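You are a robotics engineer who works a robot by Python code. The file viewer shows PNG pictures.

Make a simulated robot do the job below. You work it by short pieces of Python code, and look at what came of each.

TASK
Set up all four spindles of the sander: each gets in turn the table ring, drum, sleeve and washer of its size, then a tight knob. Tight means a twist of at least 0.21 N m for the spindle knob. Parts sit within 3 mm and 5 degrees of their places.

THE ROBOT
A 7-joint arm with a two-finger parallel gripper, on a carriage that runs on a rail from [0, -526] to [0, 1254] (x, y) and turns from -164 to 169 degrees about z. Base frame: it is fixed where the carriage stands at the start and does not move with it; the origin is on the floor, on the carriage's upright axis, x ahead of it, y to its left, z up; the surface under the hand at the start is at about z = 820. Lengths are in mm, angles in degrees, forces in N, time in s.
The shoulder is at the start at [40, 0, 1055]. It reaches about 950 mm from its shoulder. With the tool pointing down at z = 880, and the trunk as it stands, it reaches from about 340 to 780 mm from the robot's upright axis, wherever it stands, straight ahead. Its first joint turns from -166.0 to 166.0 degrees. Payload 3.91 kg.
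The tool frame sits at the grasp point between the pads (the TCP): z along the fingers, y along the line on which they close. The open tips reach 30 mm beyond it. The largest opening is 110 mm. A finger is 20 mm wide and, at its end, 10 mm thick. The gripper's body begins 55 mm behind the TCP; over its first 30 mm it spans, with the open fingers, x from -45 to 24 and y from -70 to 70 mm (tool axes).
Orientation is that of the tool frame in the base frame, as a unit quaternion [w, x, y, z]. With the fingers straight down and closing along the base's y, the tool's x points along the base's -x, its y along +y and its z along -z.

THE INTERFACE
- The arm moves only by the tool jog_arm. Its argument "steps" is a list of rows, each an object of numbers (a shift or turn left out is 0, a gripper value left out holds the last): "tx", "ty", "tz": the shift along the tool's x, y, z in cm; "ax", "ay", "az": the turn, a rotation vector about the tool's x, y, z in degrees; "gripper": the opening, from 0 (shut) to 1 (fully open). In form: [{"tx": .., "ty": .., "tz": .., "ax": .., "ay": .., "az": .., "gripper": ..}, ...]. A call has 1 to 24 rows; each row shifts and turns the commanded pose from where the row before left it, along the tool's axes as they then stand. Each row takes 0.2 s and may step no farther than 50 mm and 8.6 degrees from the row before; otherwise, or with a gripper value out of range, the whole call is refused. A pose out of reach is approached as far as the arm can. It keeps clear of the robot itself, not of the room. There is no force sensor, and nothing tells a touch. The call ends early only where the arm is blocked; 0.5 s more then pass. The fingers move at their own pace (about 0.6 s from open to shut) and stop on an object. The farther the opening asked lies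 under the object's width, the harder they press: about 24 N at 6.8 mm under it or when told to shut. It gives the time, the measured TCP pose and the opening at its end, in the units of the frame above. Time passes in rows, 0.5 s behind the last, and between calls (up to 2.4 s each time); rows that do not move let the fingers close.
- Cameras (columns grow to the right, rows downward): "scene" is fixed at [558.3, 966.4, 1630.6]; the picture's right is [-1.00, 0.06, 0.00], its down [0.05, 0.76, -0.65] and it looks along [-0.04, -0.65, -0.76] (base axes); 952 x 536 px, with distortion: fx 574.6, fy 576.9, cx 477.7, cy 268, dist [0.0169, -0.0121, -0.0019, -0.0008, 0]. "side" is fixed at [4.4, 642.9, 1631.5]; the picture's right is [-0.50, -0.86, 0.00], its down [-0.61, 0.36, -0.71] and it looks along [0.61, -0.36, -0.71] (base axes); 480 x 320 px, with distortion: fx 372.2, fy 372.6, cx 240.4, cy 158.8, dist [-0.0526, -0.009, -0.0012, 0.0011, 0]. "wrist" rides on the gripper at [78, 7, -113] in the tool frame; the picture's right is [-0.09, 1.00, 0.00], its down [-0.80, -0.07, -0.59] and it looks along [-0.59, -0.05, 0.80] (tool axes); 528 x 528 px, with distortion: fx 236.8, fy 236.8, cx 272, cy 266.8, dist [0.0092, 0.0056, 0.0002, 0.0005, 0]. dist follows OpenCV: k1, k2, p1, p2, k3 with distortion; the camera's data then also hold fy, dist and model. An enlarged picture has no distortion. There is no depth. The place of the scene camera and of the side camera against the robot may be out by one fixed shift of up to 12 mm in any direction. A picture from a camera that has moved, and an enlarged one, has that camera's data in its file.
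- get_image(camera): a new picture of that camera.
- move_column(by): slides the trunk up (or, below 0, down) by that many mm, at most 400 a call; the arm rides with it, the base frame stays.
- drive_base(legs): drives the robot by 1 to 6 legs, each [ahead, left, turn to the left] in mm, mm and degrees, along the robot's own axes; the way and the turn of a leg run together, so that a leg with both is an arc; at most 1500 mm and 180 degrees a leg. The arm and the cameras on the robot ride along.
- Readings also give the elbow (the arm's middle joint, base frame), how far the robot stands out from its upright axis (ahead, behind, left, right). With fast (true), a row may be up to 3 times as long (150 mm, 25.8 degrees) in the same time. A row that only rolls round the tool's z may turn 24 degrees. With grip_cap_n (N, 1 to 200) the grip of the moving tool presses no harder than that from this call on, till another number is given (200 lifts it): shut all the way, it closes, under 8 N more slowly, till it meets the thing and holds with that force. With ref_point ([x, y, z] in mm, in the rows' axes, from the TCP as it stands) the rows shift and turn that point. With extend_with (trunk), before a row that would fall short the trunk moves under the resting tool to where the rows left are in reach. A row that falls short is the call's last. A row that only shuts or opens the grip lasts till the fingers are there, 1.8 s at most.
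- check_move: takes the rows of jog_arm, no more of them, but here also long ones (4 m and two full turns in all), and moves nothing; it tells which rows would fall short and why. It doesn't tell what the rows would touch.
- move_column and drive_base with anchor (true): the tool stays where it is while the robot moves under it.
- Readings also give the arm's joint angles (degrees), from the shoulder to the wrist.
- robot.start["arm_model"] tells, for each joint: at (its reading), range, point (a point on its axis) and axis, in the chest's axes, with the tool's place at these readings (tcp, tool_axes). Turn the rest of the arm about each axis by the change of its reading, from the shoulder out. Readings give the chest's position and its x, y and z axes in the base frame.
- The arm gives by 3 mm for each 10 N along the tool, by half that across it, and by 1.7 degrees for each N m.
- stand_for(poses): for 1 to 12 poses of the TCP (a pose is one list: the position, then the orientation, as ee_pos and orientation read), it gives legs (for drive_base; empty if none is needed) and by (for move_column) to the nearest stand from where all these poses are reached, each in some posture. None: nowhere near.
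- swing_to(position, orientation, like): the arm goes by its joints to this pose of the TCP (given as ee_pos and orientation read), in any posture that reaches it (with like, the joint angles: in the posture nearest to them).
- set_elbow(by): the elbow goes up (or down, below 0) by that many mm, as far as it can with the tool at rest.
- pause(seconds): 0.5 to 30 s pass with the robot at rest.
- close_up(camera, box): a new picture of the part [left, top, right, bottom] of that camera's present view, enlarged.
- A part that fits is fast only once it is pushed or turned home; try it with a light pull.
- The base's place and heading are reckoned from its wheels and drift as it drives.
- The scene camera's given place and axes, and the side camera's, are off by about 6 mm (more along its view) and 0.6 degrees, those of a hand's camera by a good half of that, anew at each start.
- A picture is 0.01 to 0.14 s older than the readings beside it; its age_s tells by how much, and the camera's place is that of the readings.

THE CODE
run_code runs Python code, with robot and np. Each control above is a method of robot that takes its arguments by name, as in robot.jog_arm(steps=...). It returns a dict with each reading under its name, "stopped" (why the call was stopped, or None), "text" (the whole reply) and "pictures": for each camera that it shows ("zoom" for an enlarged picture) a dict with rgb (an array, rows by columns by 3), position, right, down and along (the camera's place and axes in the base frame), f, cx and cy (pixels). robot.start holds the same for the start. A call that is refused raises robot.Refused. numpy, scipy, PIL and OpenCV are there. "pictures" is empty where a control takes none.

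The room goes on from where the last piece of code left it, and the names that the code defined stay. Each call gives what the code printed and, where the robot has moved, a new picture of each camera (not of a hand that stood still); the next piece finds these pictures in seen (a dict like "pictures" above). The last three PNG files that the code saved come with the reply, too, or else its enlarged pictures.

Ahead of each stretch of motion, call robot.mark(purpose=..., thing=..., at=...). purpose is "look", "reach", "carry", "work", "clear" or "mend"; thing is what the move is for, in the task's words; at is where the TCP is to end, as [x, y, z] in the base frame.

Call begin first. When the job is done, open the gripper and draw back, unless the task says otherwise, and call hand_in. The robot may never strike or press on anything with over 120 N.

Request:
begin()

```text
The code runs in /workdir/runs/start0.
t: 0.0
ee_pos: [354.8, 156.2, 1167.2]
orientation: [0.0, 0.0, 1.0, 0.0]
gripper_width: 110.1
joint angles: [-33.0, -6.4, -6.2, 112.7, -0.7, 73.7, 27.1]
elbow: [36.4, -4.5, 1438.5]
trunk travel left (down, up): [-500.0, 90.0]
robot x, y, heading: [1.4, 0.7, -0.0]
stands out: [408.0, 209.0, 1464.0, 736.0]
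chest position: [-0.3, 0.5, 1056.0]
chest axes: [[1.0, 0.0, 0.0], [0.0, 1.0, 0.0], [0.0, 0.0, 1.0]]
at 0 s; pictures: scene, wrist, side
```

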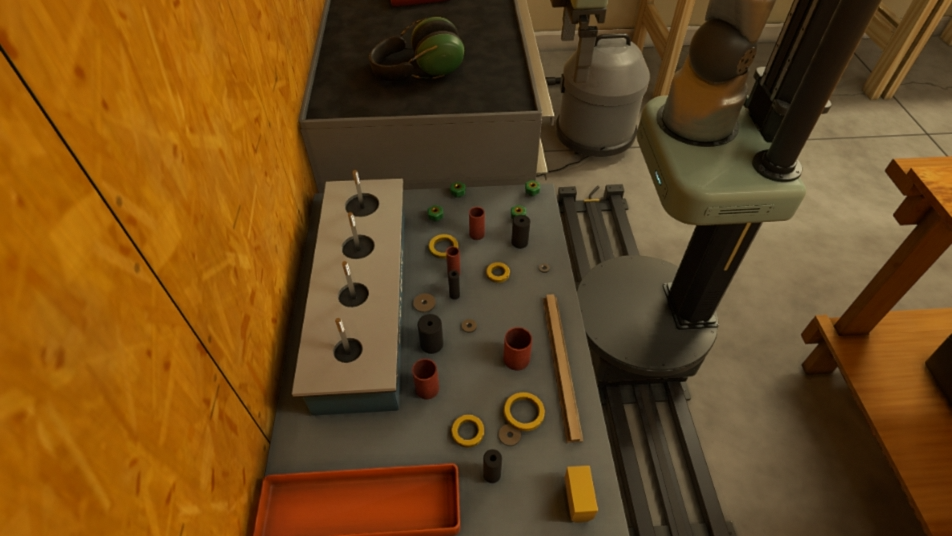

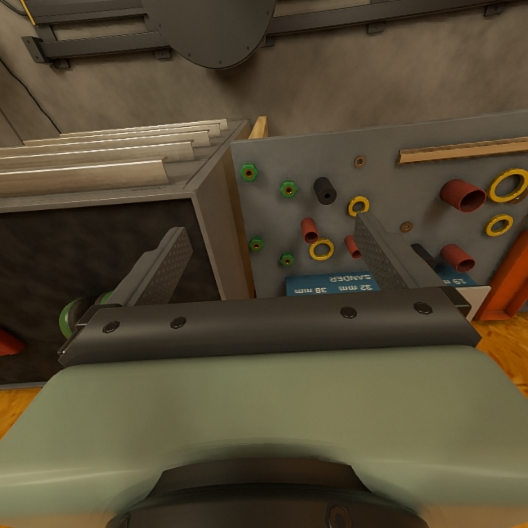

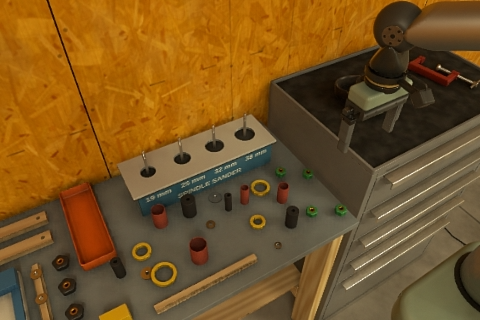

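```python
import pprint
s=robot.start
for k,v in s.items():
    if k not in('pictures',): print(k, ':', v if k!='text' else '')
for c,p in s['pictures'].items():
    print(c,{k:v for k,v in p.items() if k!='rgb'})
r=robot.close_up(camera='scene',box=[280,160,480,420])
print({k:v for k,v in r['pictures']['zoom'].items() if k!='rgb'}, r['pictures']['zoom']['rgb'].shape)
r=robot.close_up(camera='scene',box=[400,170,570,320])
r=robot.close_up(camera='scene',box=[400,300,590,500])
```

```text
stopped : None
text : 
t : 0.0
ee_pos : [354.8, 156.2, 1167.2]
orientation : [0.0, 0.0, 1.0, 0.0]
gripper_width : 110.1
joint angles : [-33.0, -6.4, -6.2, 112.7, -0.7, 73.7, 27.1]
elbow : [36.4, -4.5, 1438.5]
trunk travel left (down, up) : [-500.0, 90.0]
robot x, y, heading : [1.4, 0.7, -0.0]
stands out : [408.0, 209.0, 1464.0, 736.0]
chest position : [-0.3, 0.5, 1056.0]
chest axes : [[1.0, 0.0, 0.0], [0.0, 1.0, 0.0], [0.0, 0.0, 1.0]]
arm_model : {'at': [-32.99, -6.4, -6.17, 112.69, -0.71, 73.68, 27.06], 'range': [[-164.0, 164.0], [-84.0, 118.0], [-147.0, 147.0], [2.0, 147.0], [-164.0, 164.0], [-115.0, 115.0], [-172.0, 172.0]], 'point': [[40.0, 0.0, -160.0], [40.0, 0.0, 0.0], [29.3, -6.9, 113.3], [38.0, -6.1, 381.8], [146.1, 48.6, 385.7], [355.3, 155.5, 316.9], [355.3, 155.5, 246.9]], 'axis': [[0.0, 0.0, -1.0], [-0.5445, 0.8388, 0.0], [-0.0935, -0.0607, 0.9938], [-0.4518, 0.892, 0.012], [0.8546, 0.4366, -0.281], [-0.4549, 0.8905, 0.0001], [0.0, 0.0001, -1.0]], 'slides': [False, False, False, False, False, False, False], 'tcp': [355.3, 155.5, 111.9], 'tool_axes': [[-1.0, 0.0, 0.0], [0.0, 1.0, 0.0001], [0.0, 0.0001, -1.0]]}
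scene {'position': array([ 558.3,  966.4, 1630.6]), 'right': array([-0.998 ,  0.0627,  0.    ]), 'down': array([ 0.0477,  0.7598, -0.6484]), 'along': array([-0.0406, -0.6471, -0.7613]), 'f': 574.6, 'cx': 477.7, 'cy': 268.0, 'fy': 576.9, 'dist': array([ 0.0169, -0.0121, -0.0019, -0.0008,  0.    ]), 'model': 'radial', 'age_s': 0.1}
wrist {'position': array([ 276.6,  161.9, 1279.6]), 'right': array([ 8.790e-02,  9.961e-01, -3.000e-04]), 'down': array([ 0.8013, -0.0705,  0.5941]), 'along': array([ 0.5918, -0.0525, -0.8044]), 'f': 236.8, 'cx': 272.0, 'cy': 266.8, 'fy': 236.8, 'dist': array([0.0092, 0.0056, 0.0002, 0.0005, 0.    ]), 'model': 'radial', 'age_s': 0.095}
side {'position': array([   4.4,  642.9, 1631.5]), 'right': array([-0.5042, -0.8636,  0.    ]), 'down': array([-0.6123,  0.3574, -0.7052]), 'along': array([ 0.609 , -0.3556, -0.709 ]), 'f': 372.2, 'cx': 240.4, 'cy': 158.8, 'fy': 372.6, 'dist': array([-0.0526, -0.009 , -0.0012,  0.0011,  0.    ]), 'model': 'radial', 'age_s': 0.094}
{'position': array([ 558.3,  966.4, 1630.6]), 'right': array([-0.998 ,  0.0627,  0.    ]), 'down': array([ 0.0477,  0.7598, -0.6484]), 'along': array([-0.0406, -0.6471, -0.7613]), 'f': 1191.3, 'cx': 677.9, 'cy': 222.6, 'age_s': 0.1} (537, 952, 3)
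at 0 s; pictures: 002_zoom.png, 003_zoom.png, 004_zoom.png
```

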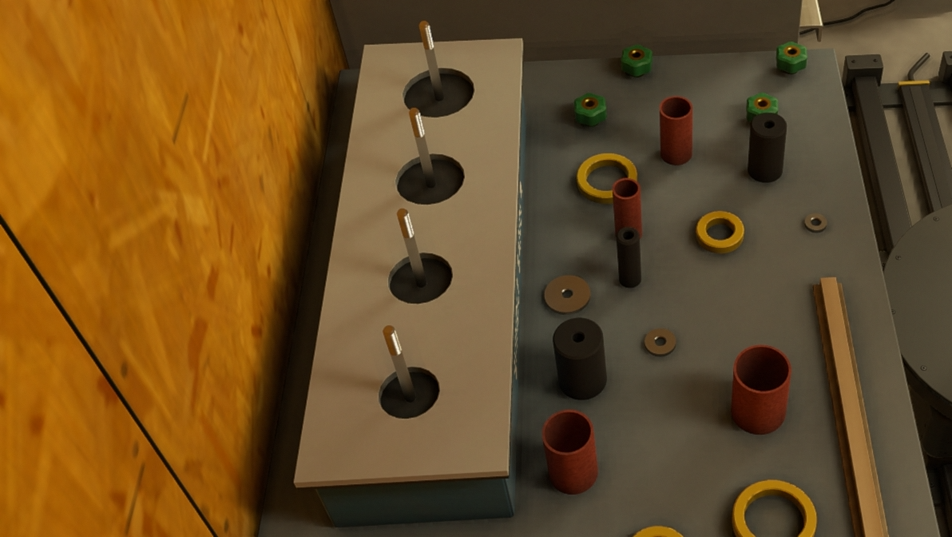

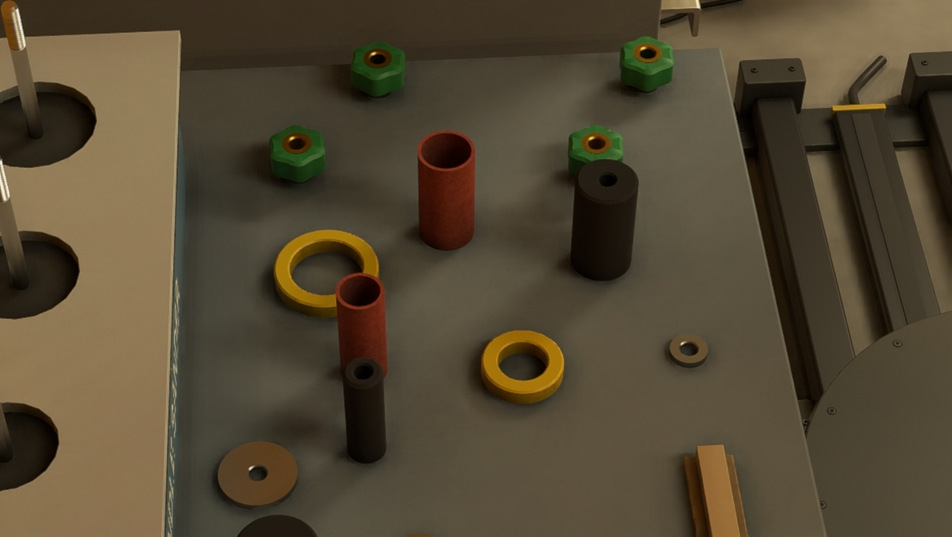

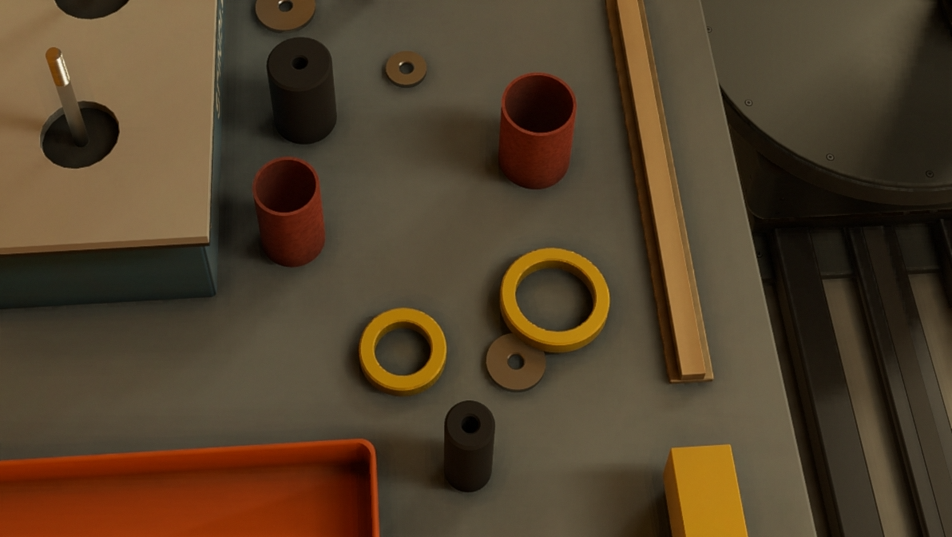

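```python
r=robot.close_up(camera='side',box=[110,105,290,225]); Z1=r['pictures']['zoom']
print({k:v for k,v in Z1.items() if k!='rgb'}, Z1['rgb'].shape)
r=robot.close_up(camera='side',box=[100,160,360,320]); Z2=r['pictures']['zoom']
r=robot.close_up(camera='wrist',box=[228,130,528,330]); Z3=r['pictures']['zoom']
print({k:v for k,v in Z3.items() if k!='rgb'}, Z3['rgb'].shape)
import os; print(os.getcwd(), os.listdir('.'))
```

```text
{'position': array([   4.4,  642.9, 1631.5]), 'right': array([-0.5042, -0.8636,  0.    ]), 'down': array([-0.6123,  0.3574, -0.7052]), 'along': array([ 0.609 , -0.3556, -0.709 ]), 'f': 984.3, 'cx': 348.3, 'cy': 143.0, 'age_s': 0.094} (320, 480, 3)
{'position': array([ 276.6,  161.9, 1279.6]), 'right': array([ 8.790e-02,  9.961e-01, -3.000e-04]), 'down': array([ 0.8013, -0.0705,  0.5941]), 'along': array([ 0.5918, -0.0525, -0.8044]), 'f': 423.7, 'cx': 78.5, 'cy': 329.4, 'age_s': 0.095} (528, 528, 3)
/workdir/runs/start0 ['now.json', '.link', '.new', '.mark', '.shown', 'printed.txt', 'pics']
at 0 s; pictures: 005_zoom.png, 006_zoom.png, 007_zoom.png
```

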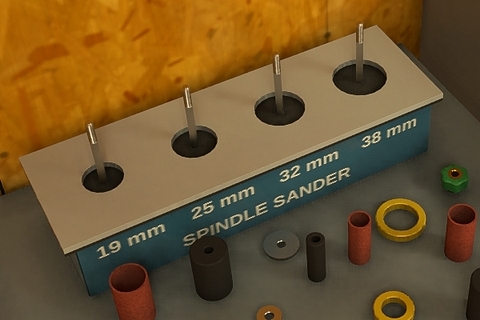

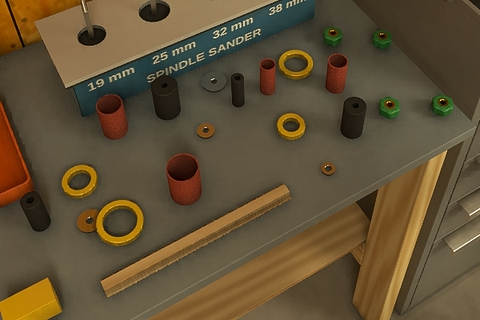

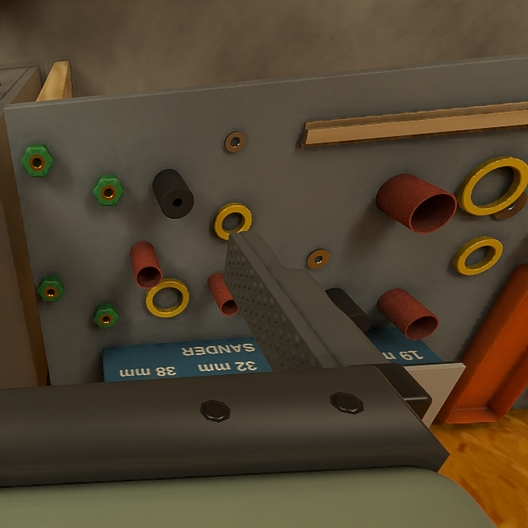

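```python
import cv2, pickle
from PIL import Image
from scipy.spatial.transform import Rotation as Rot
from scipy.optimize import least_squares
def camof(p):
    return dict(pos=np.array(p['position'],float),R=np.array([p['right'],p['down'],p['along']],float),f=p['f'],fy=p.get('fy',p['f']),cx=p['cx'],cy=p['cy'],dist=np.array(p.get('dist',np.zeros(5)),float))
def proj(c,P):
    P=np.atleast_2d(np.array(P,float)); q=(P-c['pos'])@c['R'].T
    x=q[:,0]/q[:,2]; y=q[:,1]/q[:,2]; k1,k2,p1,p2,k3=c['dist']; r2=x*x+y*y
    rad=1+k1*r2+k2*r2**2+k3*r2**3
    xd=x*rad+2*p1*x*y+p2*(r2+2*x*x); yd=y*rad+p1*(r2+2*y*y)+2*p2*x*y
    return np.c_[c['f']*xd+c['cx'],c['fy']*yd+c['cy']]
def ray(c,uv):
    uv=np.atleast_2d(np.array(uv,float))
    K=np.array([[c['f'],0,c['cx']],[0,c['fy'],c['cy']],[0,0,1]])
    n=cv2.undistortPoints(uv.reshape(-1,1,2),K,c['dist']).reshape(-1,2)
    d=np.c_[n,np.ones(len(n))]@c['R']
    return d/np.linalg.norm(d,axis=1,keepdims=True)
def onz(c,uv,z):
    d=ray(c,uv); t=(z-c['pos'][2])/d[:,2]
    return c['pos']+d*t[:,None]
def zoom(cam,box):
    return robot.close_up(camera=cam,box=[float(b) for b in box])['pictures']['zoom']
def save(img,name):
    Image.fromarray(np.clip(img,0,255).astype(np.uint8)).save(name)
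def mosaic(cam,box,scale,tile):
    # returns an undistorted big picture with f*scale
    base=camof(seen[cam]) if 'seen' in globals() and cam in seen else camof(robot.start['pictures'][cam])
    l,t,r,b=box
    W=int((r-l)*scale);H=int((b-t)*scale)
    F=base['f']*scale; CX=(base['cx']-l)*scale; CY=(base['cy']-t)*scale
    out=np.zeros((H,W,3),np.float32); wt=np.zeros((H,W),np.float32)
    tw,th=tile
    xs=np.linspace(l,r-tw,max(1,int(np.ceil((r-l-tw)/(tw*0.8)))+1)); ys=np.linspace(t,b-th,max(1,int(np.ceil((b-t-th)/(th*0.8)))+1))
    for x in xs:
        for y in ys:
            z=zoom(cam,[x,y,x+tw,y+th]); s=F/z['f']
            M=np.array([[s,0,CX-s*z['cx']],[0,s,CY-s*z['cy']]])
            im=cv2.warpAffine(z['rgb'].astype(np.float32),M,(W,H),flags=cv2.INTER_LINEAR)
            m=np.zeros(z['rgb'].shape[:2],np.float32); m[3:-3,3:-3]=1
            m=cv2.warpAffine(m,M,(W,H),flags=cv2.INTER_NEAREST)
            out+=im*m[...,None]; wt+=m
    out/=np.maximum(wt,1e-6)[...,None]
    c=dict(pos=np.array(z['position'],float),R=np.array([z['right'],z['down'],z['along']],float),f=F,fy=F,cx=CX,cy=CY,dist=np.zeros(5))
    return out.astype(np.uint8),c
imS,cS=mosaic('scene',[290,160,590,500],6,(158,89))
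imD,cD=mosaic('side',[100,110,360,310],6,(80,53))
imW,cW=mosaic('wrist',[228,140,528,320],6,(88,88))
print(imS.shape,imD.shape,imW.shape)
save(imS,'S.png');save(imD,'D.png');save(imW,'W.png')
```

```text
(2040, 1800, 3) (1200, 1560, 3) (1080, 1800, 3)
at 0 s; pictures: D.png, W.png
```

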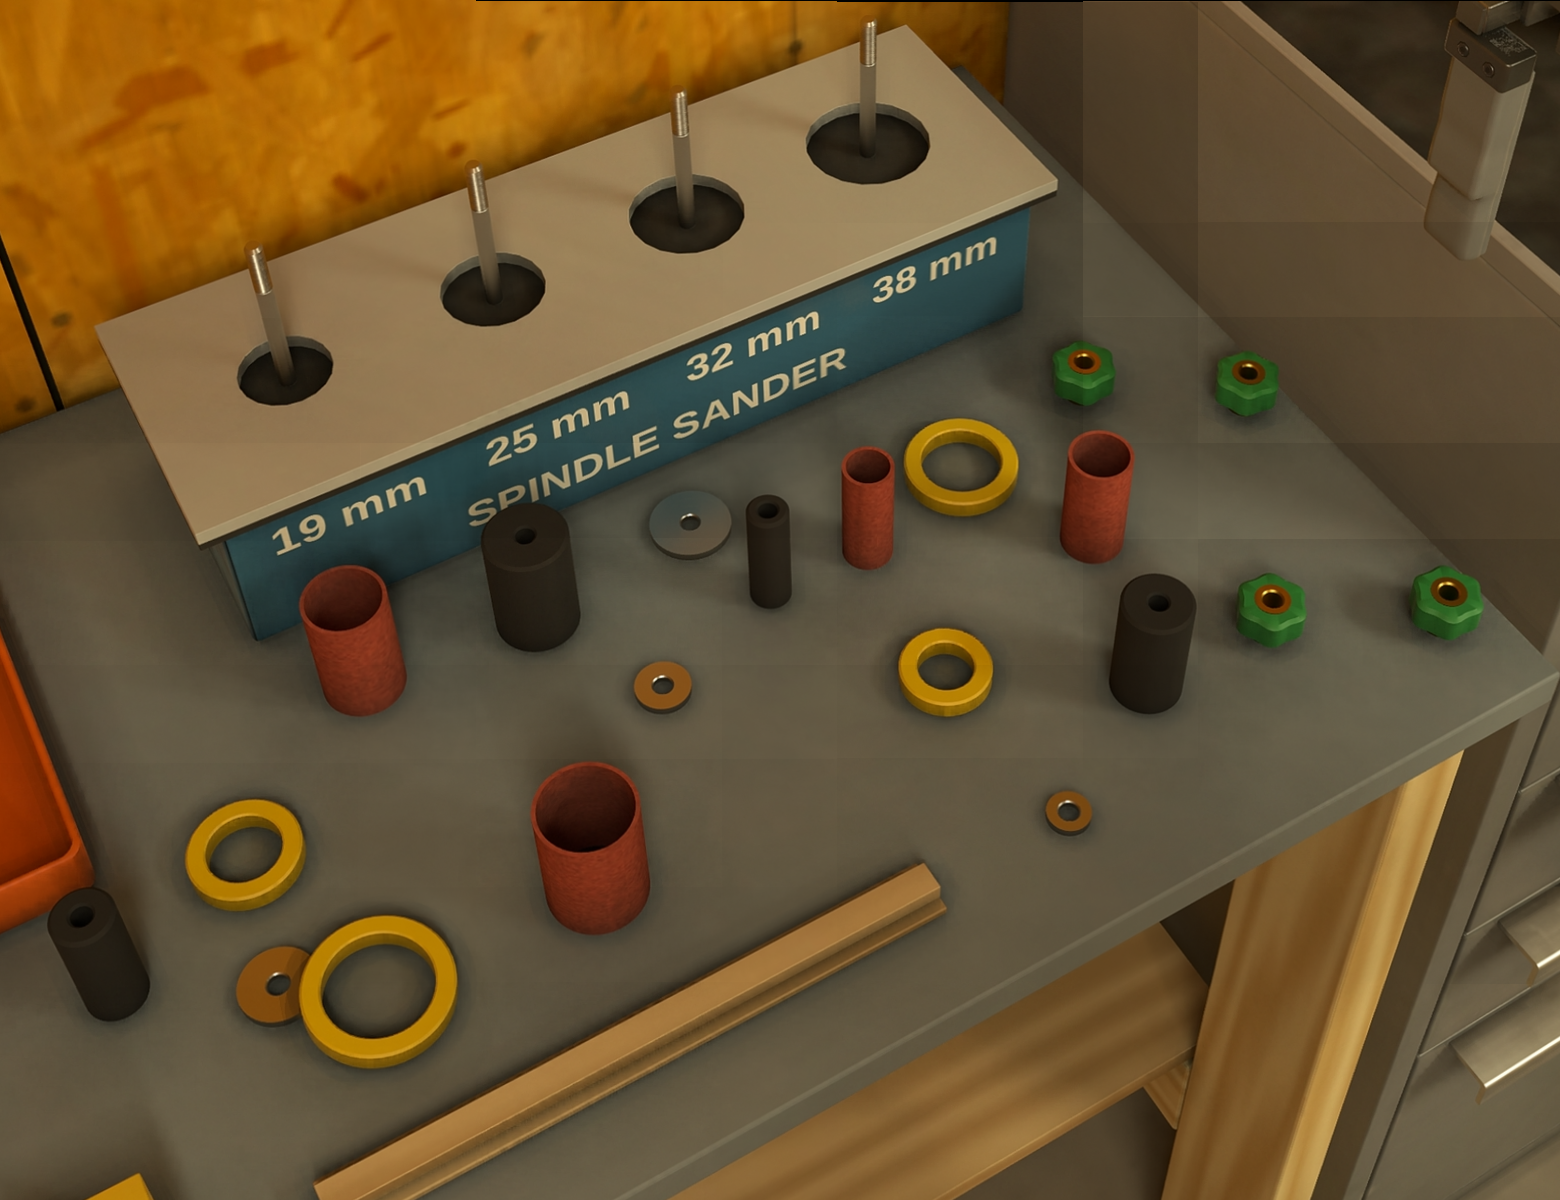

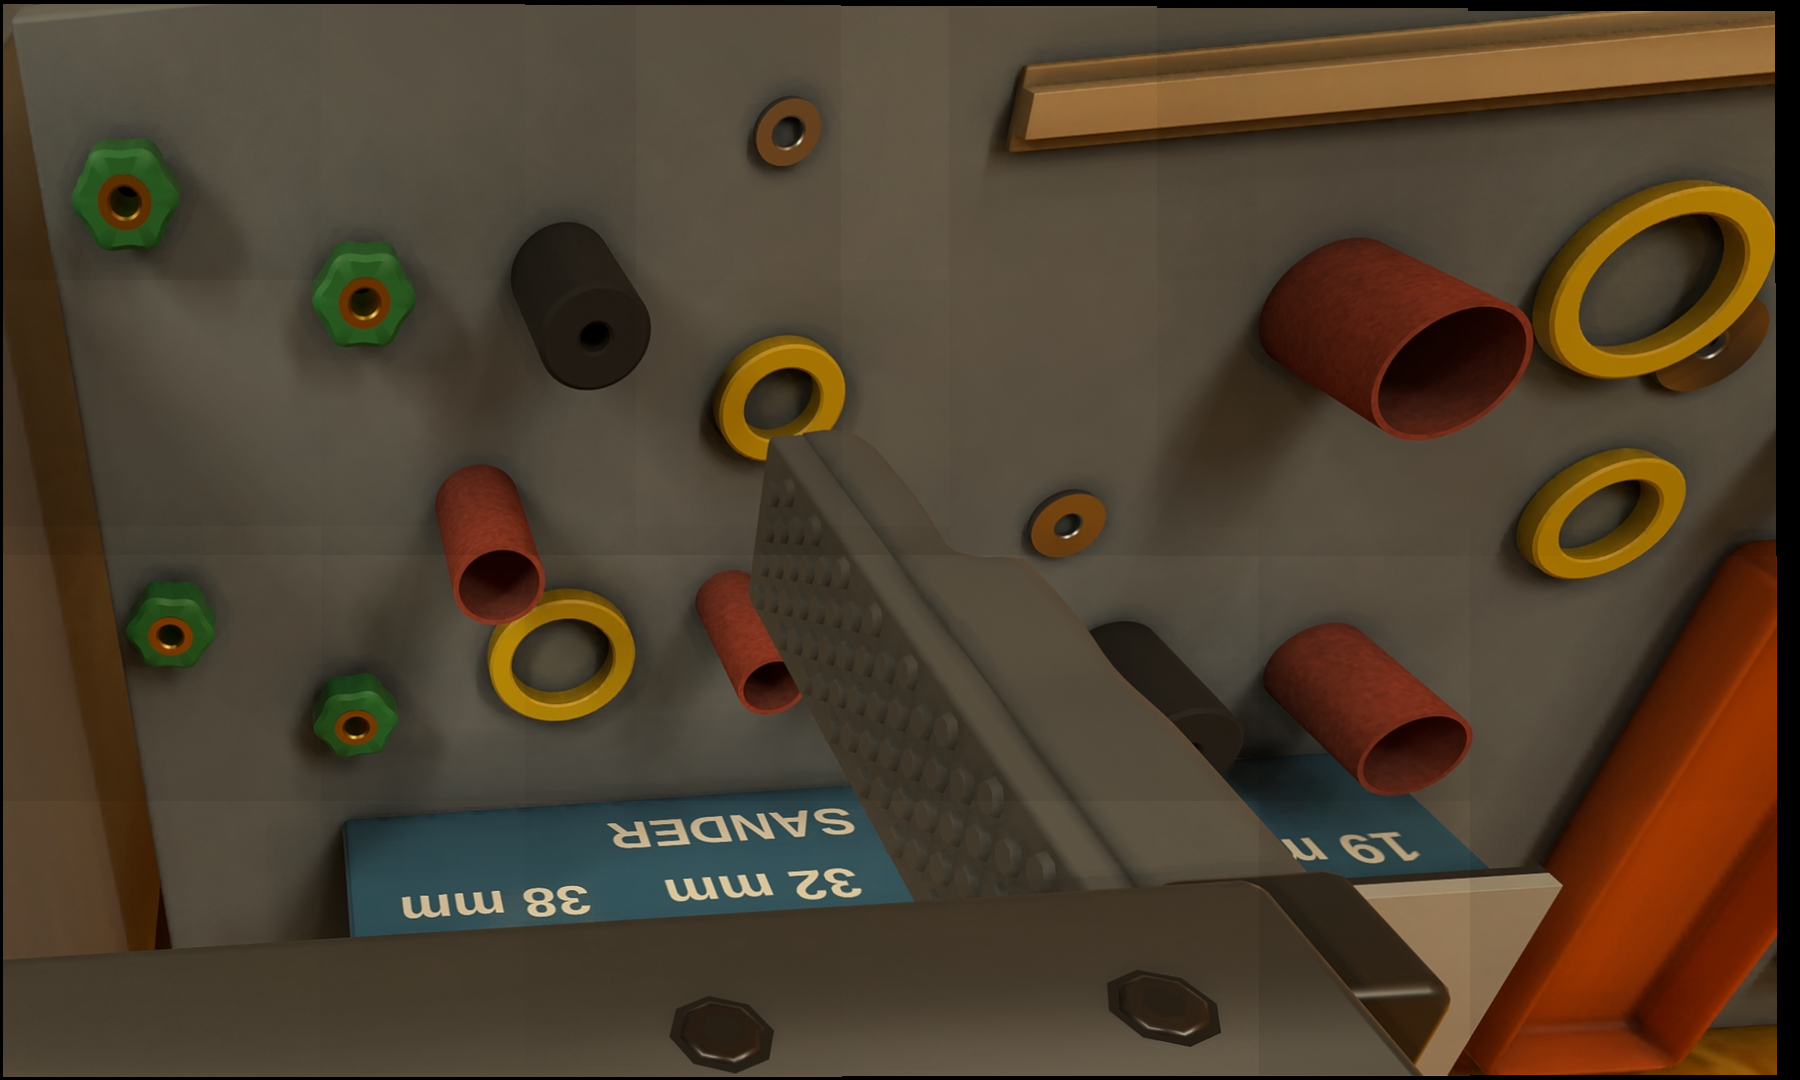

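View /workdir/runs/start0/S.png

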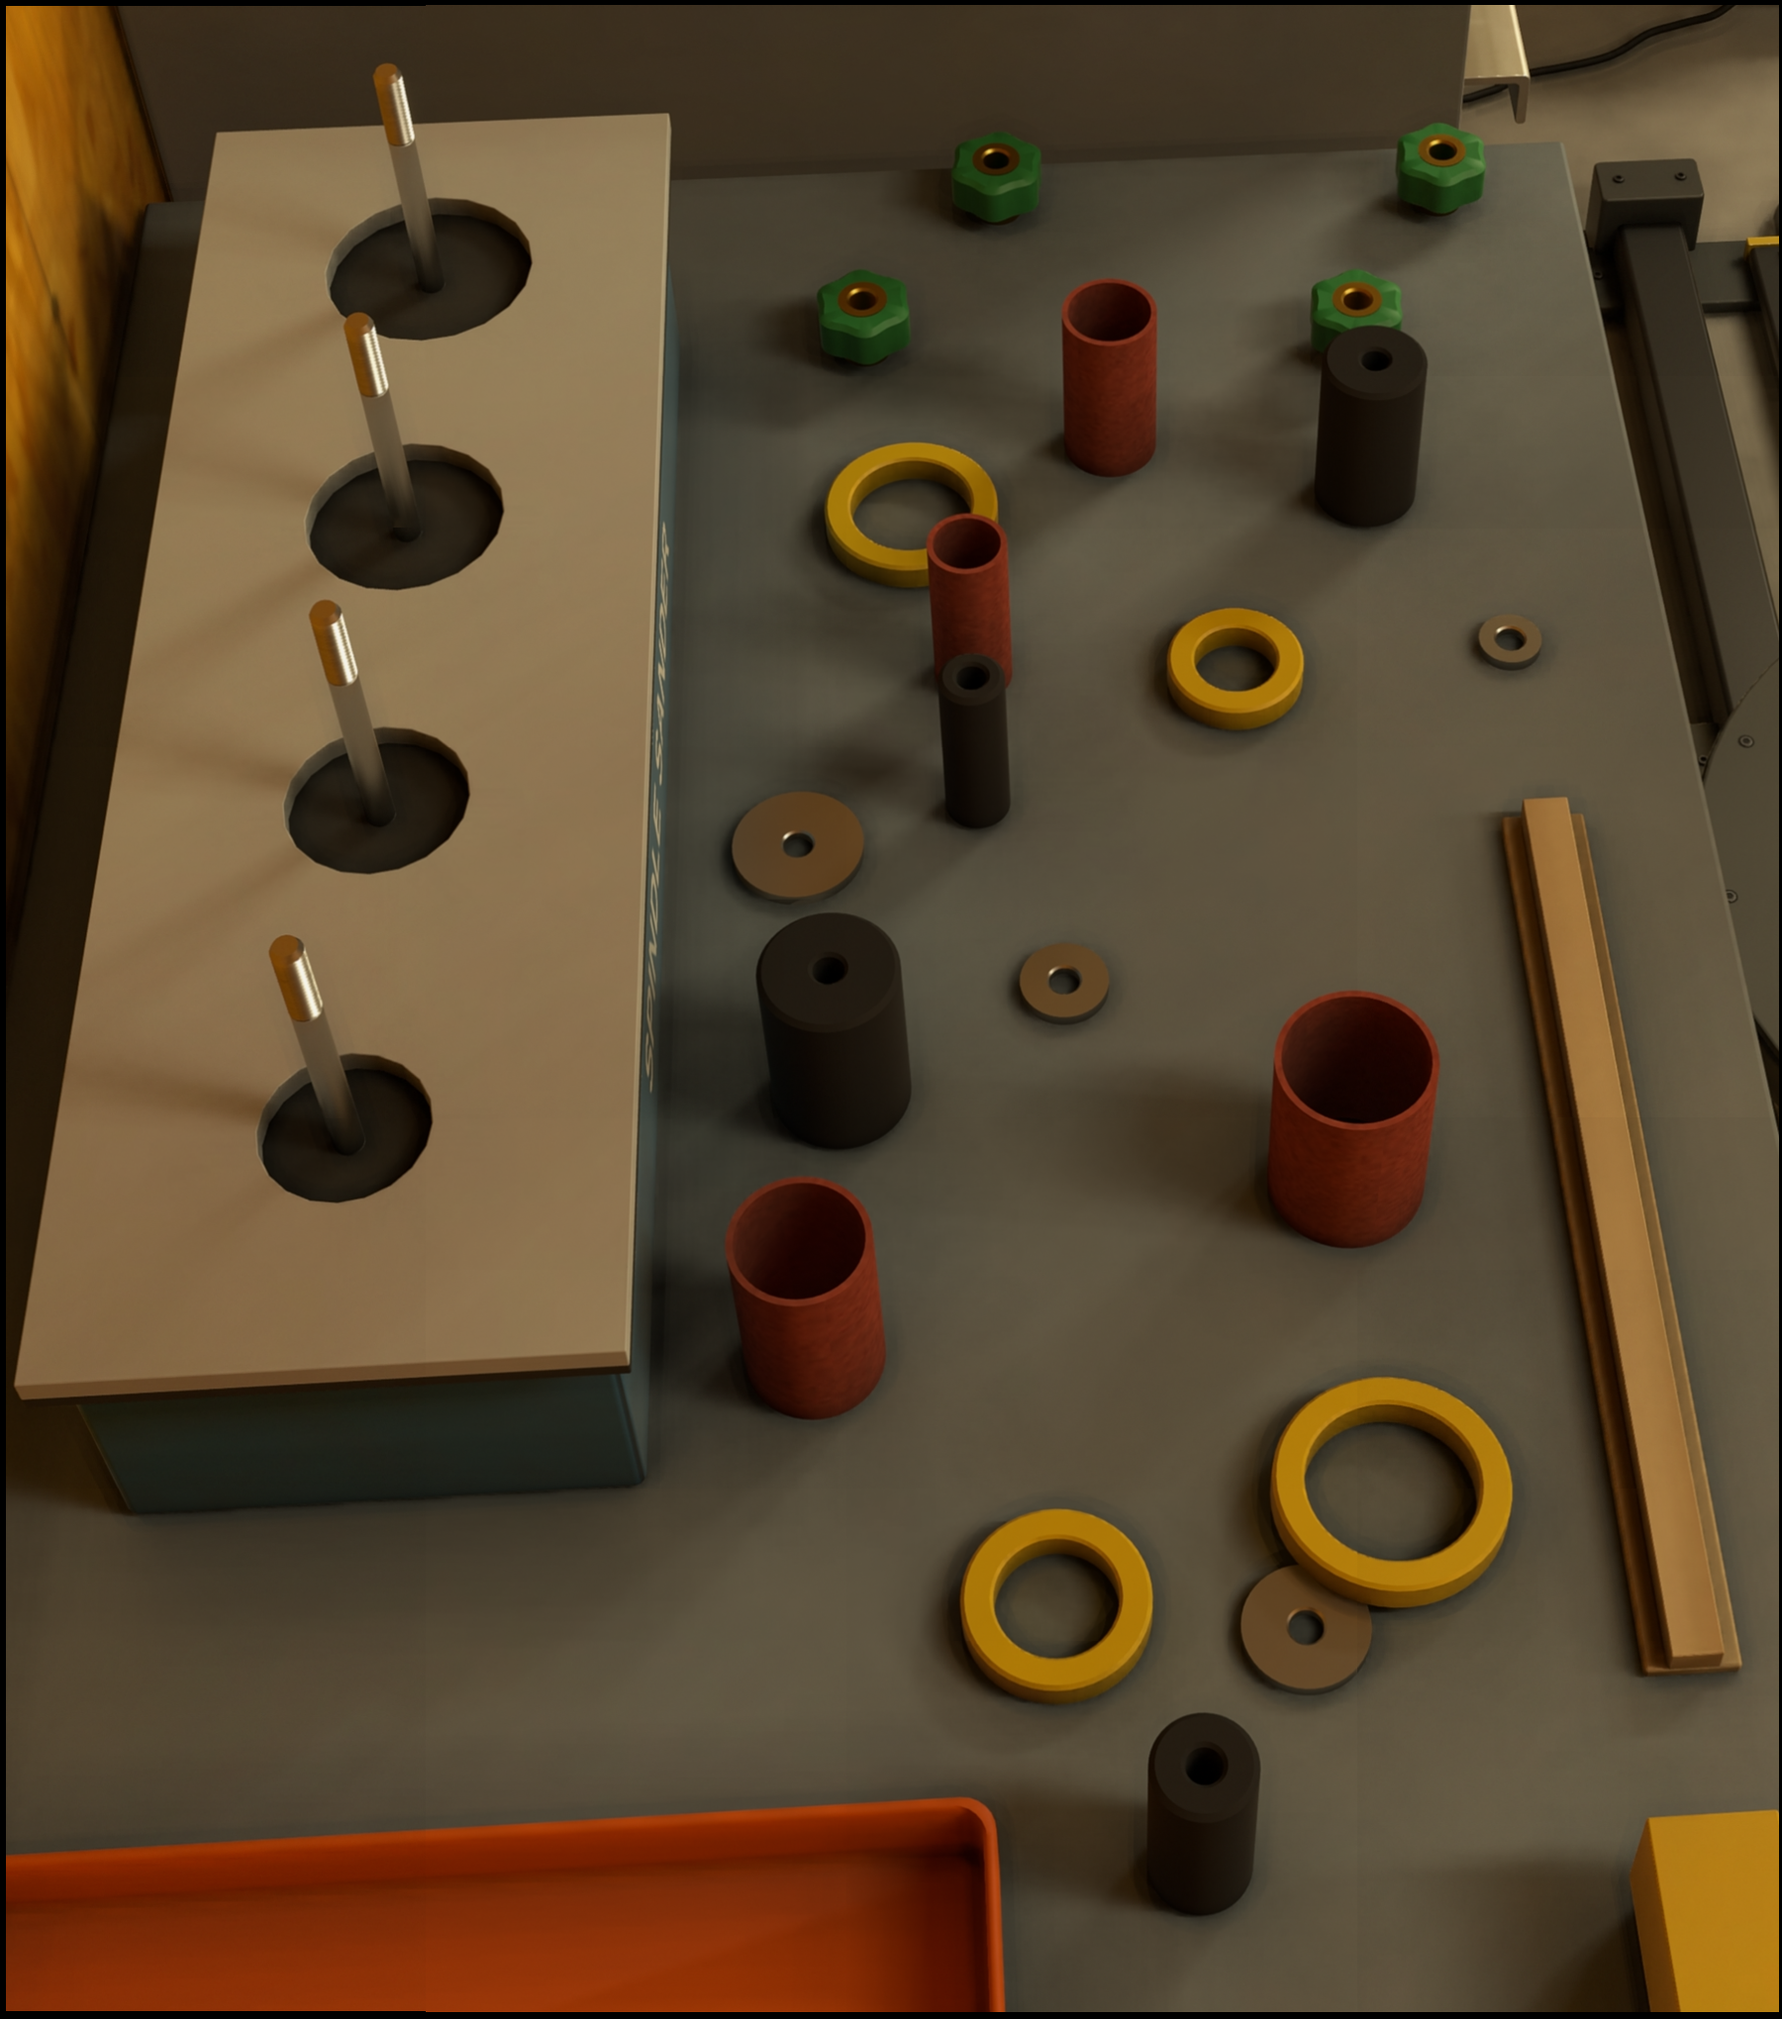

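```python
oS=dict(kA=(1005,161),kB=(1457,152),kC=(870,302),kD=(1370,302),sl25=(1120,315),dr32=(1390,364),sl19=(977,549),dr19=(982,684),r32=(921,511),r19=(1248,666),w19=(1525,645),w38=(806,853),w25=(1075,990),dr38=(838,979),sl38=(1370,1070),sl32=(807,1253),r38=(1407,1497),r25=(1068,1615),w32=(1319,1644),dr25=(1218,1784),s38=(391,76),s32=(362,329),s25=(328,620),s19=(289,960),cF38=(219,134),cN38=(676,115),cN19=(633,1365),cF19=(15,1400))
oD=dict(kC=(1084,361),kA=(1248,372),kD=(1273,598),kB=(1448,592),sl25=(1101,454),dr32=(1158,602),sl19=(867,465),dr19=(767,510),r32=(961,461),r19=(945,665),w19=(1068,810),w38=(690,521),w25=(662,684),dr38=(525,536),sl38=(586,807),sl32=(345,597),r38=(379,984),r25=(245,848),w32=(278,984),dr25=(82,916),s19=(256,249),s25=(474,167),s32=(680,94),s38=(869,21),cF19=(95,326),cN19=(197,539),cN38=(1057,181),cF38=(907,25))
oW=dict(kB=(125,202),kD=(364,302),kA=(170,635),kC=(356,727),dr32=(595,335),sl25=(499,586),r32=(562,660),r19=(782,400),w19=(788,132),w25=(1068,525),sl38=(1452,372),sl32=(1414,755),r25=(1607,515),sl19=(771,687),cN19=(1562,884))
def tri(cs,uvs):
    A=np.zeros((3,3));b=np.zeros(3)
    for c,uv in zip(cs,uvs):
        d=ray(c,uv)[0];M=np.eye(3)-np.outer(d,d);A+=M;b+=M@c['pos']
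    return np.linalg.solve(A,b)
def adj(c,p):
    c=dict(c); c['pos']=c['pos']+p[:3]; c['R']=c['R']@Rot.from_rotvec(np.radians(p[3:6])).as_matrix().T; return c
names=list(oS)
P0=np.array([tri([cS,cD],[oS[n],oD[n]]) for n in names])
def res(x):
    cs=[adj(cS,x[0:6]),adj(cD,x[6:12]),adj(cW,x[12:18])]; P=x[21:].reshape(-1,3); r=[]
    for c,o in zip(cs,[oS,oD,oW]):
        for n,uv in o.items(): r+=list((proj(c,P[names.index(n)])[0]-uv)/1.0)
    sh=x[18:21]
    r+=list((x[0:3]-sh)/4)+list(x[3:6]/0.4)+list((x[6:9]-sh)/4)+list(x[9:12]/0.4)+list(x[12:15]/2)+list(x[15:18]/0.2)+list(sh/6)
    # level constraints
    for grp in (['kA','kB','kC','kD'],['sl25','sl19','sl32','sl38'],['dr19','dr25','dr32','dr38'],['w19','w25','w32','w38'],['r19','r25','r32'],['cF38','cN38','cN19','cF19'],['s19','s25','s32','s38']):
        z=np.array([P[names.index(n),2] for n in grp]); r+=list((z-z.mean())/0.3)
    return np.array(r)
sol=least_squares(res,np.r_[np.zeros(21),P0.ravel()])
print(np.round(sol.x[:21],2)); print(np.sqrt(np.mean(sol.fun**2)),np.abs(sol.fun).max())
PT={n:p for n,p in zip(names,sol.x[21:].reshape(-1,3))}
for n in names: print(n,np.round(PT[n],1))
```

```text
[-4.35  3.43 -8.59  0.5  -0.16  0.01 -1.74  0.02  3.12  0.21 -0.31 -0.11
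  0.28 -0.16  0.25  0.06 -0.2  -0.07 -2.49  1.41 -2.24]
0.5939875451300716 3.345501067834448
kA [541.8 104.6 842.6]
kB [391.  110.6 842.8]
kC [588.  169.1 842.7]
kD [427.5 179.6 842.8]
sl25 [510.3 217.2 879.4]
dr32 [430.3 243.9 879.7]
sl19 [557.6 309.6 879.3]
dr19 [557.6 360.7 879.8]
r32 [574.3 248.1 828.7]
r19 [478.1 317.3 828.8]
w19 [393.8 310.1 824. ]
w38 [610.7 374.3 824. ]
w25 [536.1 426.7 824. ]
dr38 [598.4 457.4 879.8]
sl38 [463.6 493.7 879.5]
sl32 [607.  537.3 879.4]
r38 [462.1 588.  831.5]
r25 [547.4 612.2 828.5]
w32 [486.9 621.5 823.9]
dr25 [517.  676.7 879.8]
s38 [714.7 215.3 984. ]
s32 [714.6 315.5 983.8]
s25 [715.1 416.  984.1]
s19 [715.2 516.1 983.9]
cF38 [784.2 150.8 909.4]
cN38 [643.8 151.5 909.5]
cN19 [644.5 582.1 909.4]
cF19 [785.1 581.9 909.6]
at 0 s; pictures: none, as the robot has not moved
```

```python
cS2=adj(cS,sol.x[0:6]);cD2=adj(cD,sol.x[6:12]);cW2=adj(cW,sol.x[12:18])
ADJ={'scene':sol.x[0:6].copy(),'side':sol.x[6:12].copy()}
from scipy import ndimage as ndi
def rect(im,c,ctr,half=35,ppm=6):
    n=int(2*half*ppm); u=(np.arange(n)+0.5)/ppm-half
    # picture: right = -y... keep: right=+x, up=+y
    X,Y=np.meshgrid(ctr[0]+u,ctr[1]-u)
    uv=proj(c,np.c_[X.ravel(),Y.ravel(),np.full(X.size,ctr[2])]).reshape(n,n,2).astype(np.float32)
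    return cv2.remap(im,uv[...,0],uv[...,1],cv2.INTER_CUBIC)
def radprof(im,c,ctr,rmax=35,ang=None):
    rs=np.arange(1,rmax,0.1); a=np.radians(np.arange(0,360,3)) if ang is None else np.radians(ang)
    P=np.stack([ctr[0]+np.outer(np.cos(a),rs),ctr[1]+np.outer(np.sin(a),rs),np.full((len(a),len(rs)),ctr[2])],-1)
    uv=proj(c,P.reshape(-1,3)).reshape(len(a),len(rs),2).astype(np.float32)
    v=cv2.remap(im.astype(np.float32),uv[...,0],uv[...,1],cv2.INTER_LINEAR)
    g=np.linalg.norm(ndi.gaussian_filter1d(v,1.5,axis=1,order=1),axis=2)
    m=np.median(g,0)
    from scipy.signal import find_peaks
    pk,_=find_peaks(m,prominence=0.12*m.max())
    return [(round(2*rs[i],1),round(float(m[i]),1)) for i in pk]
for n in names:
    if n[0] in 'rdw' or n[:2]=='sl' or n[0]=='k':
        print(n,'S',radprof(imS,cS2,PT[n]),'D',radprof(imD,cD2,PT[n]))
for n in ['s19','s25','s32','s38']:
    print(n,radprof(imS,cS2,[PT[n][0],PT[n][1],909.5]),radprof(imD,cD2,[PT[n][0],PT[n][1],909.5]))
tiles=[rect(imW,cW2,PT[n]-[0,0,2],22,9) for n in ['kA','kB','kC','kD']]
t2=[rect(imS,cS2,PT[n]-[0,0,2],22,9) for n in ['kA','kB','kC','kD']]
save(np.vstack([np.hstack(tiles),np.hstack(t2)])*1.5,'k.png')
```

```text
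kA S [(np.float64(8.4), 5.2), (np.float64(16.2), 4.0), (np.float64(25.8), 1.1)] D [(np.float64(9.8), 5.1), (np.float64(16.2), 3.7), (np.float64(26.4), 1.2)]
kB S [(np.float64(9.0), 10.3), (np.float64(16.0), 4.8), (np.float64(26.8), 1.6)] D [(np.float64(8.2), 7.2), (np.float64(9.8), 6.8), (np.float64(16.2), 5.3), (np.float64(26.8), 1.8)]
kC S [(np.float64(8.2), 3.5), (np.float64(9.8), 4.4), (np.float64(16.4), 4.4), (np.float64(25.8), 1.4)] D [(np.float64(10.0), 6.9), (np.float64(16.0), 4.8), (np.float64(26.4), 1.2)]
kD S [(np.float64(9.0), 5.5), (np.float64(10.2), 6.8), (np.float64(16.4), 5.0), (np.float64(25.8), 2.3)] D [(np.float64(8.0), 3.8), (np.float64(10.4), 9.0), (np.float64(16.0), 5.5), (np.float64(26.4), 1.8)]
sl25 S [(np.float64(25.6), 10.1), (np.float64(29.4), 4.9)] D [(np.float64(26.2), 7.4), (np.float64(29.2), 4.0)]
dr32 S [(np.float64(9.0), 3.9), (np.float64(30.2), 2.9)] D [(np.float64(8.4), 3.0), (np.float64(31.4), 6.0)]
sl19 S [(np.float64(19.6), 10.7), (np.float64(23.2), 5.8)] D [(np.float64(19.8), 7.8), (np.float64(23.0), 3.8)]
dr19 S [(np.float64(9.0), 3.9), (np.float64(17.8), 1.8)] D [(np.float64(8.6), 2.5), (np.float64(18.4), 5.2)]
r32 S [(np.float64(38.6), 7.5), (np.float64(54.2), 7.7)] D [(np.float64(38.8), 7.9), (np.float64(54.6), 8.7)]
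r19 S [(np.float64(24.8), 9.2), (np.float64(25.6), 9.4), (np.float64(41.2), 8.8)] D [(np.float64(25.4), 10.7), (np.float64(41.0), 10.6)]
w19 S [(np.float64(9.0), 6.8), (np.float64(19.0), 7.6)] D [(np.float64(10.2), 7.3), (np.float64(19.2), 4.2)]
w38 S [(np.float64(8.4), 8.1), (np.float64(37.8), 5.1)] D [(np.float64(9.8), 7.3), (np.float64(38.0), 4.6)]
w25 S [(np.float64(8.6), 8.0), (np.float64(25.0), 6.8)] D [(np.float64(9.8), 9.5), (np.float64(25.4), 6.7)]
dr38 S [(np.float64(9.2), 3.6), (np.float64(36.6), 2.5), (np.float64(39.0), 0.9)] D [(np.float64(9.0), 2.7), (np.float64(37.6), 1.5)]
sl38 S [(np.float64(38.8), 12.6), (np.float64(42.4), 6.7)] D [(np.float64(39.0), 8.8), (np.float64(42.2), 3.9)]
sl32 S [(np.float64(32.8), 9.7), (np.float64(36.2), 4.9)] D [(np.float64(32.2), 2.6), (np.float64(34.6), 3.3), (np.float64(36.4), 3.1)]
r38 S [(np.float64(42.6), 10.1), (np.float64(44.6), 7.6), (np.float64(58.6), 8.9)] D [(np.float64(44.6), 11.7), (np.float64(61.2), 8.4)]
r25 S [(np.float64(31.2), 11.9), (np.float64(46.6), 11.2)] D [(np.float64(30.2), 5.5), (np.float64(32.4), 3.3), (np.float64(46.0), 4.6), (np.float64(47.8), 5.7)]
w32 S [(np.float64(8.8), 11.9), (np.float64(31.6), 7.1)] D [(np.float64(9.6), 6.6), (np.float64(32.4), 6.1)]
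dr25 S [(np.float64(9.2), 3.2), (np.float64(23.4), 1.5), (np.float64(24.8), 2.3)] D [(np.float64(9.0), 3.5), (np.float64(24.8), 2.7)]
s19 [(np.float64(42.6), 11.3)] [(np.float64(7.2), 0.6), (np.float64(40.4), 2.9)]
s25 [(np.float64(48.4), 16.4)] [(np.float64(47.2), 7.9), (np.float64(49.2), 3.9)]
s32 [(np.float64(55.2), 9.3)] [(np.float64(54.2), 5.8)]
s38 [(np.float64(61.4), 9.1)] [(np.float64(60.2), 7.0)]
at 0 s; pictures: k.png
```

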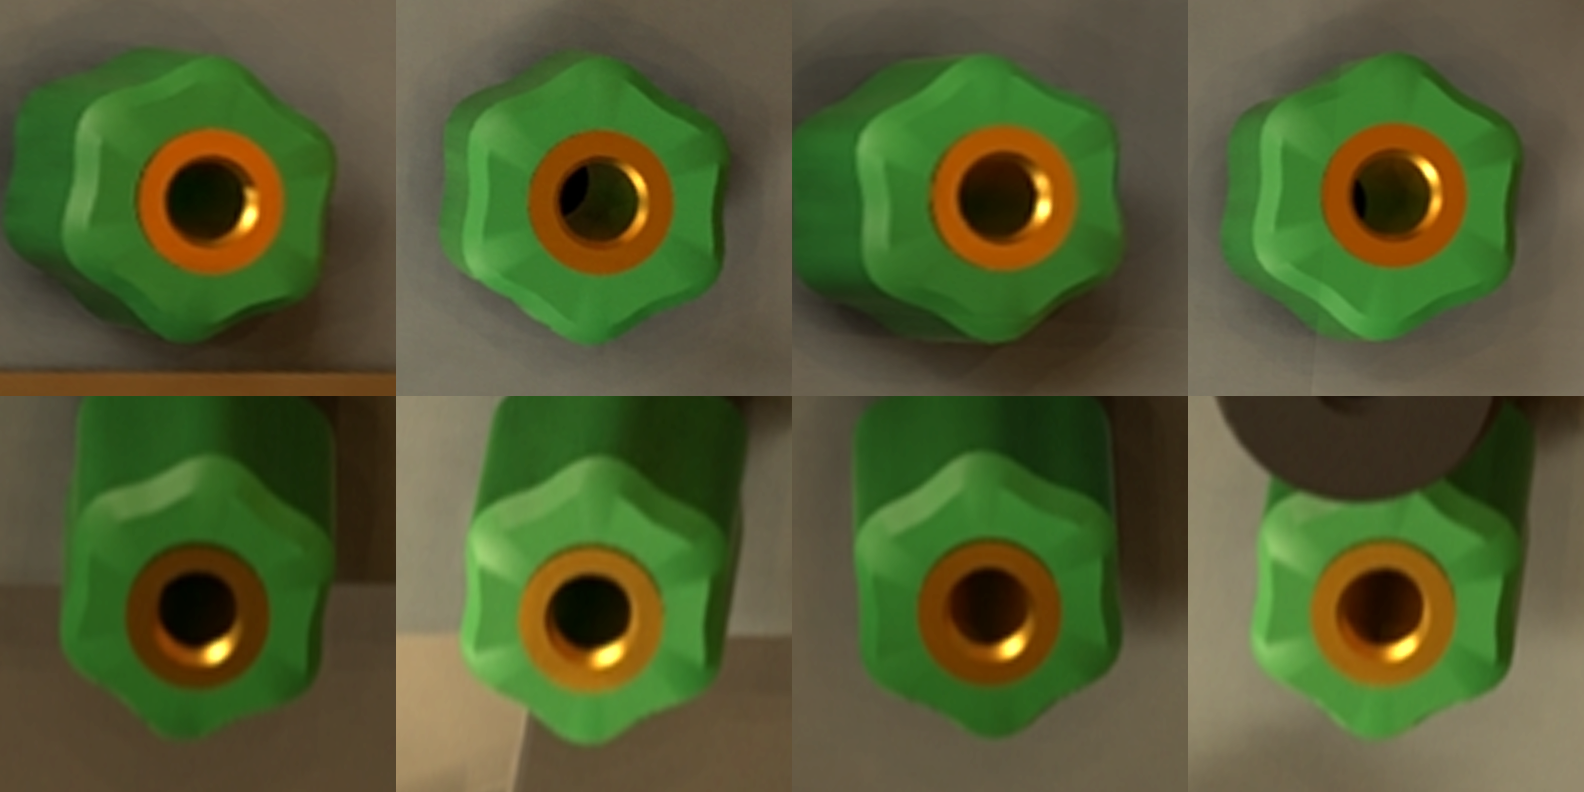

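```python
imG,cG=mosaic('side',[300,0,480,170],6,(80,53)); cG2=adj(cG,ADJ['side'])
imK,cK=mosaic('scene',[270,0,600,220],4,(237,133)); cK2=adj(cK,ADJ['scene'])
save(imG*1.3,'G.png'); save(imK*1.3,'K.png')
print(onz(cS2,[(148,207),(1578,144),(680,182),(1797,1145),(5,960),(130,1528),(651,1500)],820))
print(onz(cD2,[(0,432),(960,68),(1560,678),(257,640),(1021,311)],820))
```

```text
[[833.38765339  83.87986345 820.        ]
 [343.91963113  83.85887997 820.        ]
 [653.12767836  83.08436091 820.        ]
 [343.67389748 486.87903978 820.        ]
 [836.66973137 394.48374138 820.        ]
 [780.32707373 570.59617549 820.        ]
 [650.45547519 571.28912774 820.        ]]
[[834.98737377 636.07921017 820.        ]
 [830.92407558  84.56982319 820.        ]
 [340.7464621   84.92015214 820.        ]
 [652.34415737 571.05755203 820.        ]
 [650.04530254 162.90933136 820.        ]]
at 0 s; pictures: G.png, K.png
```

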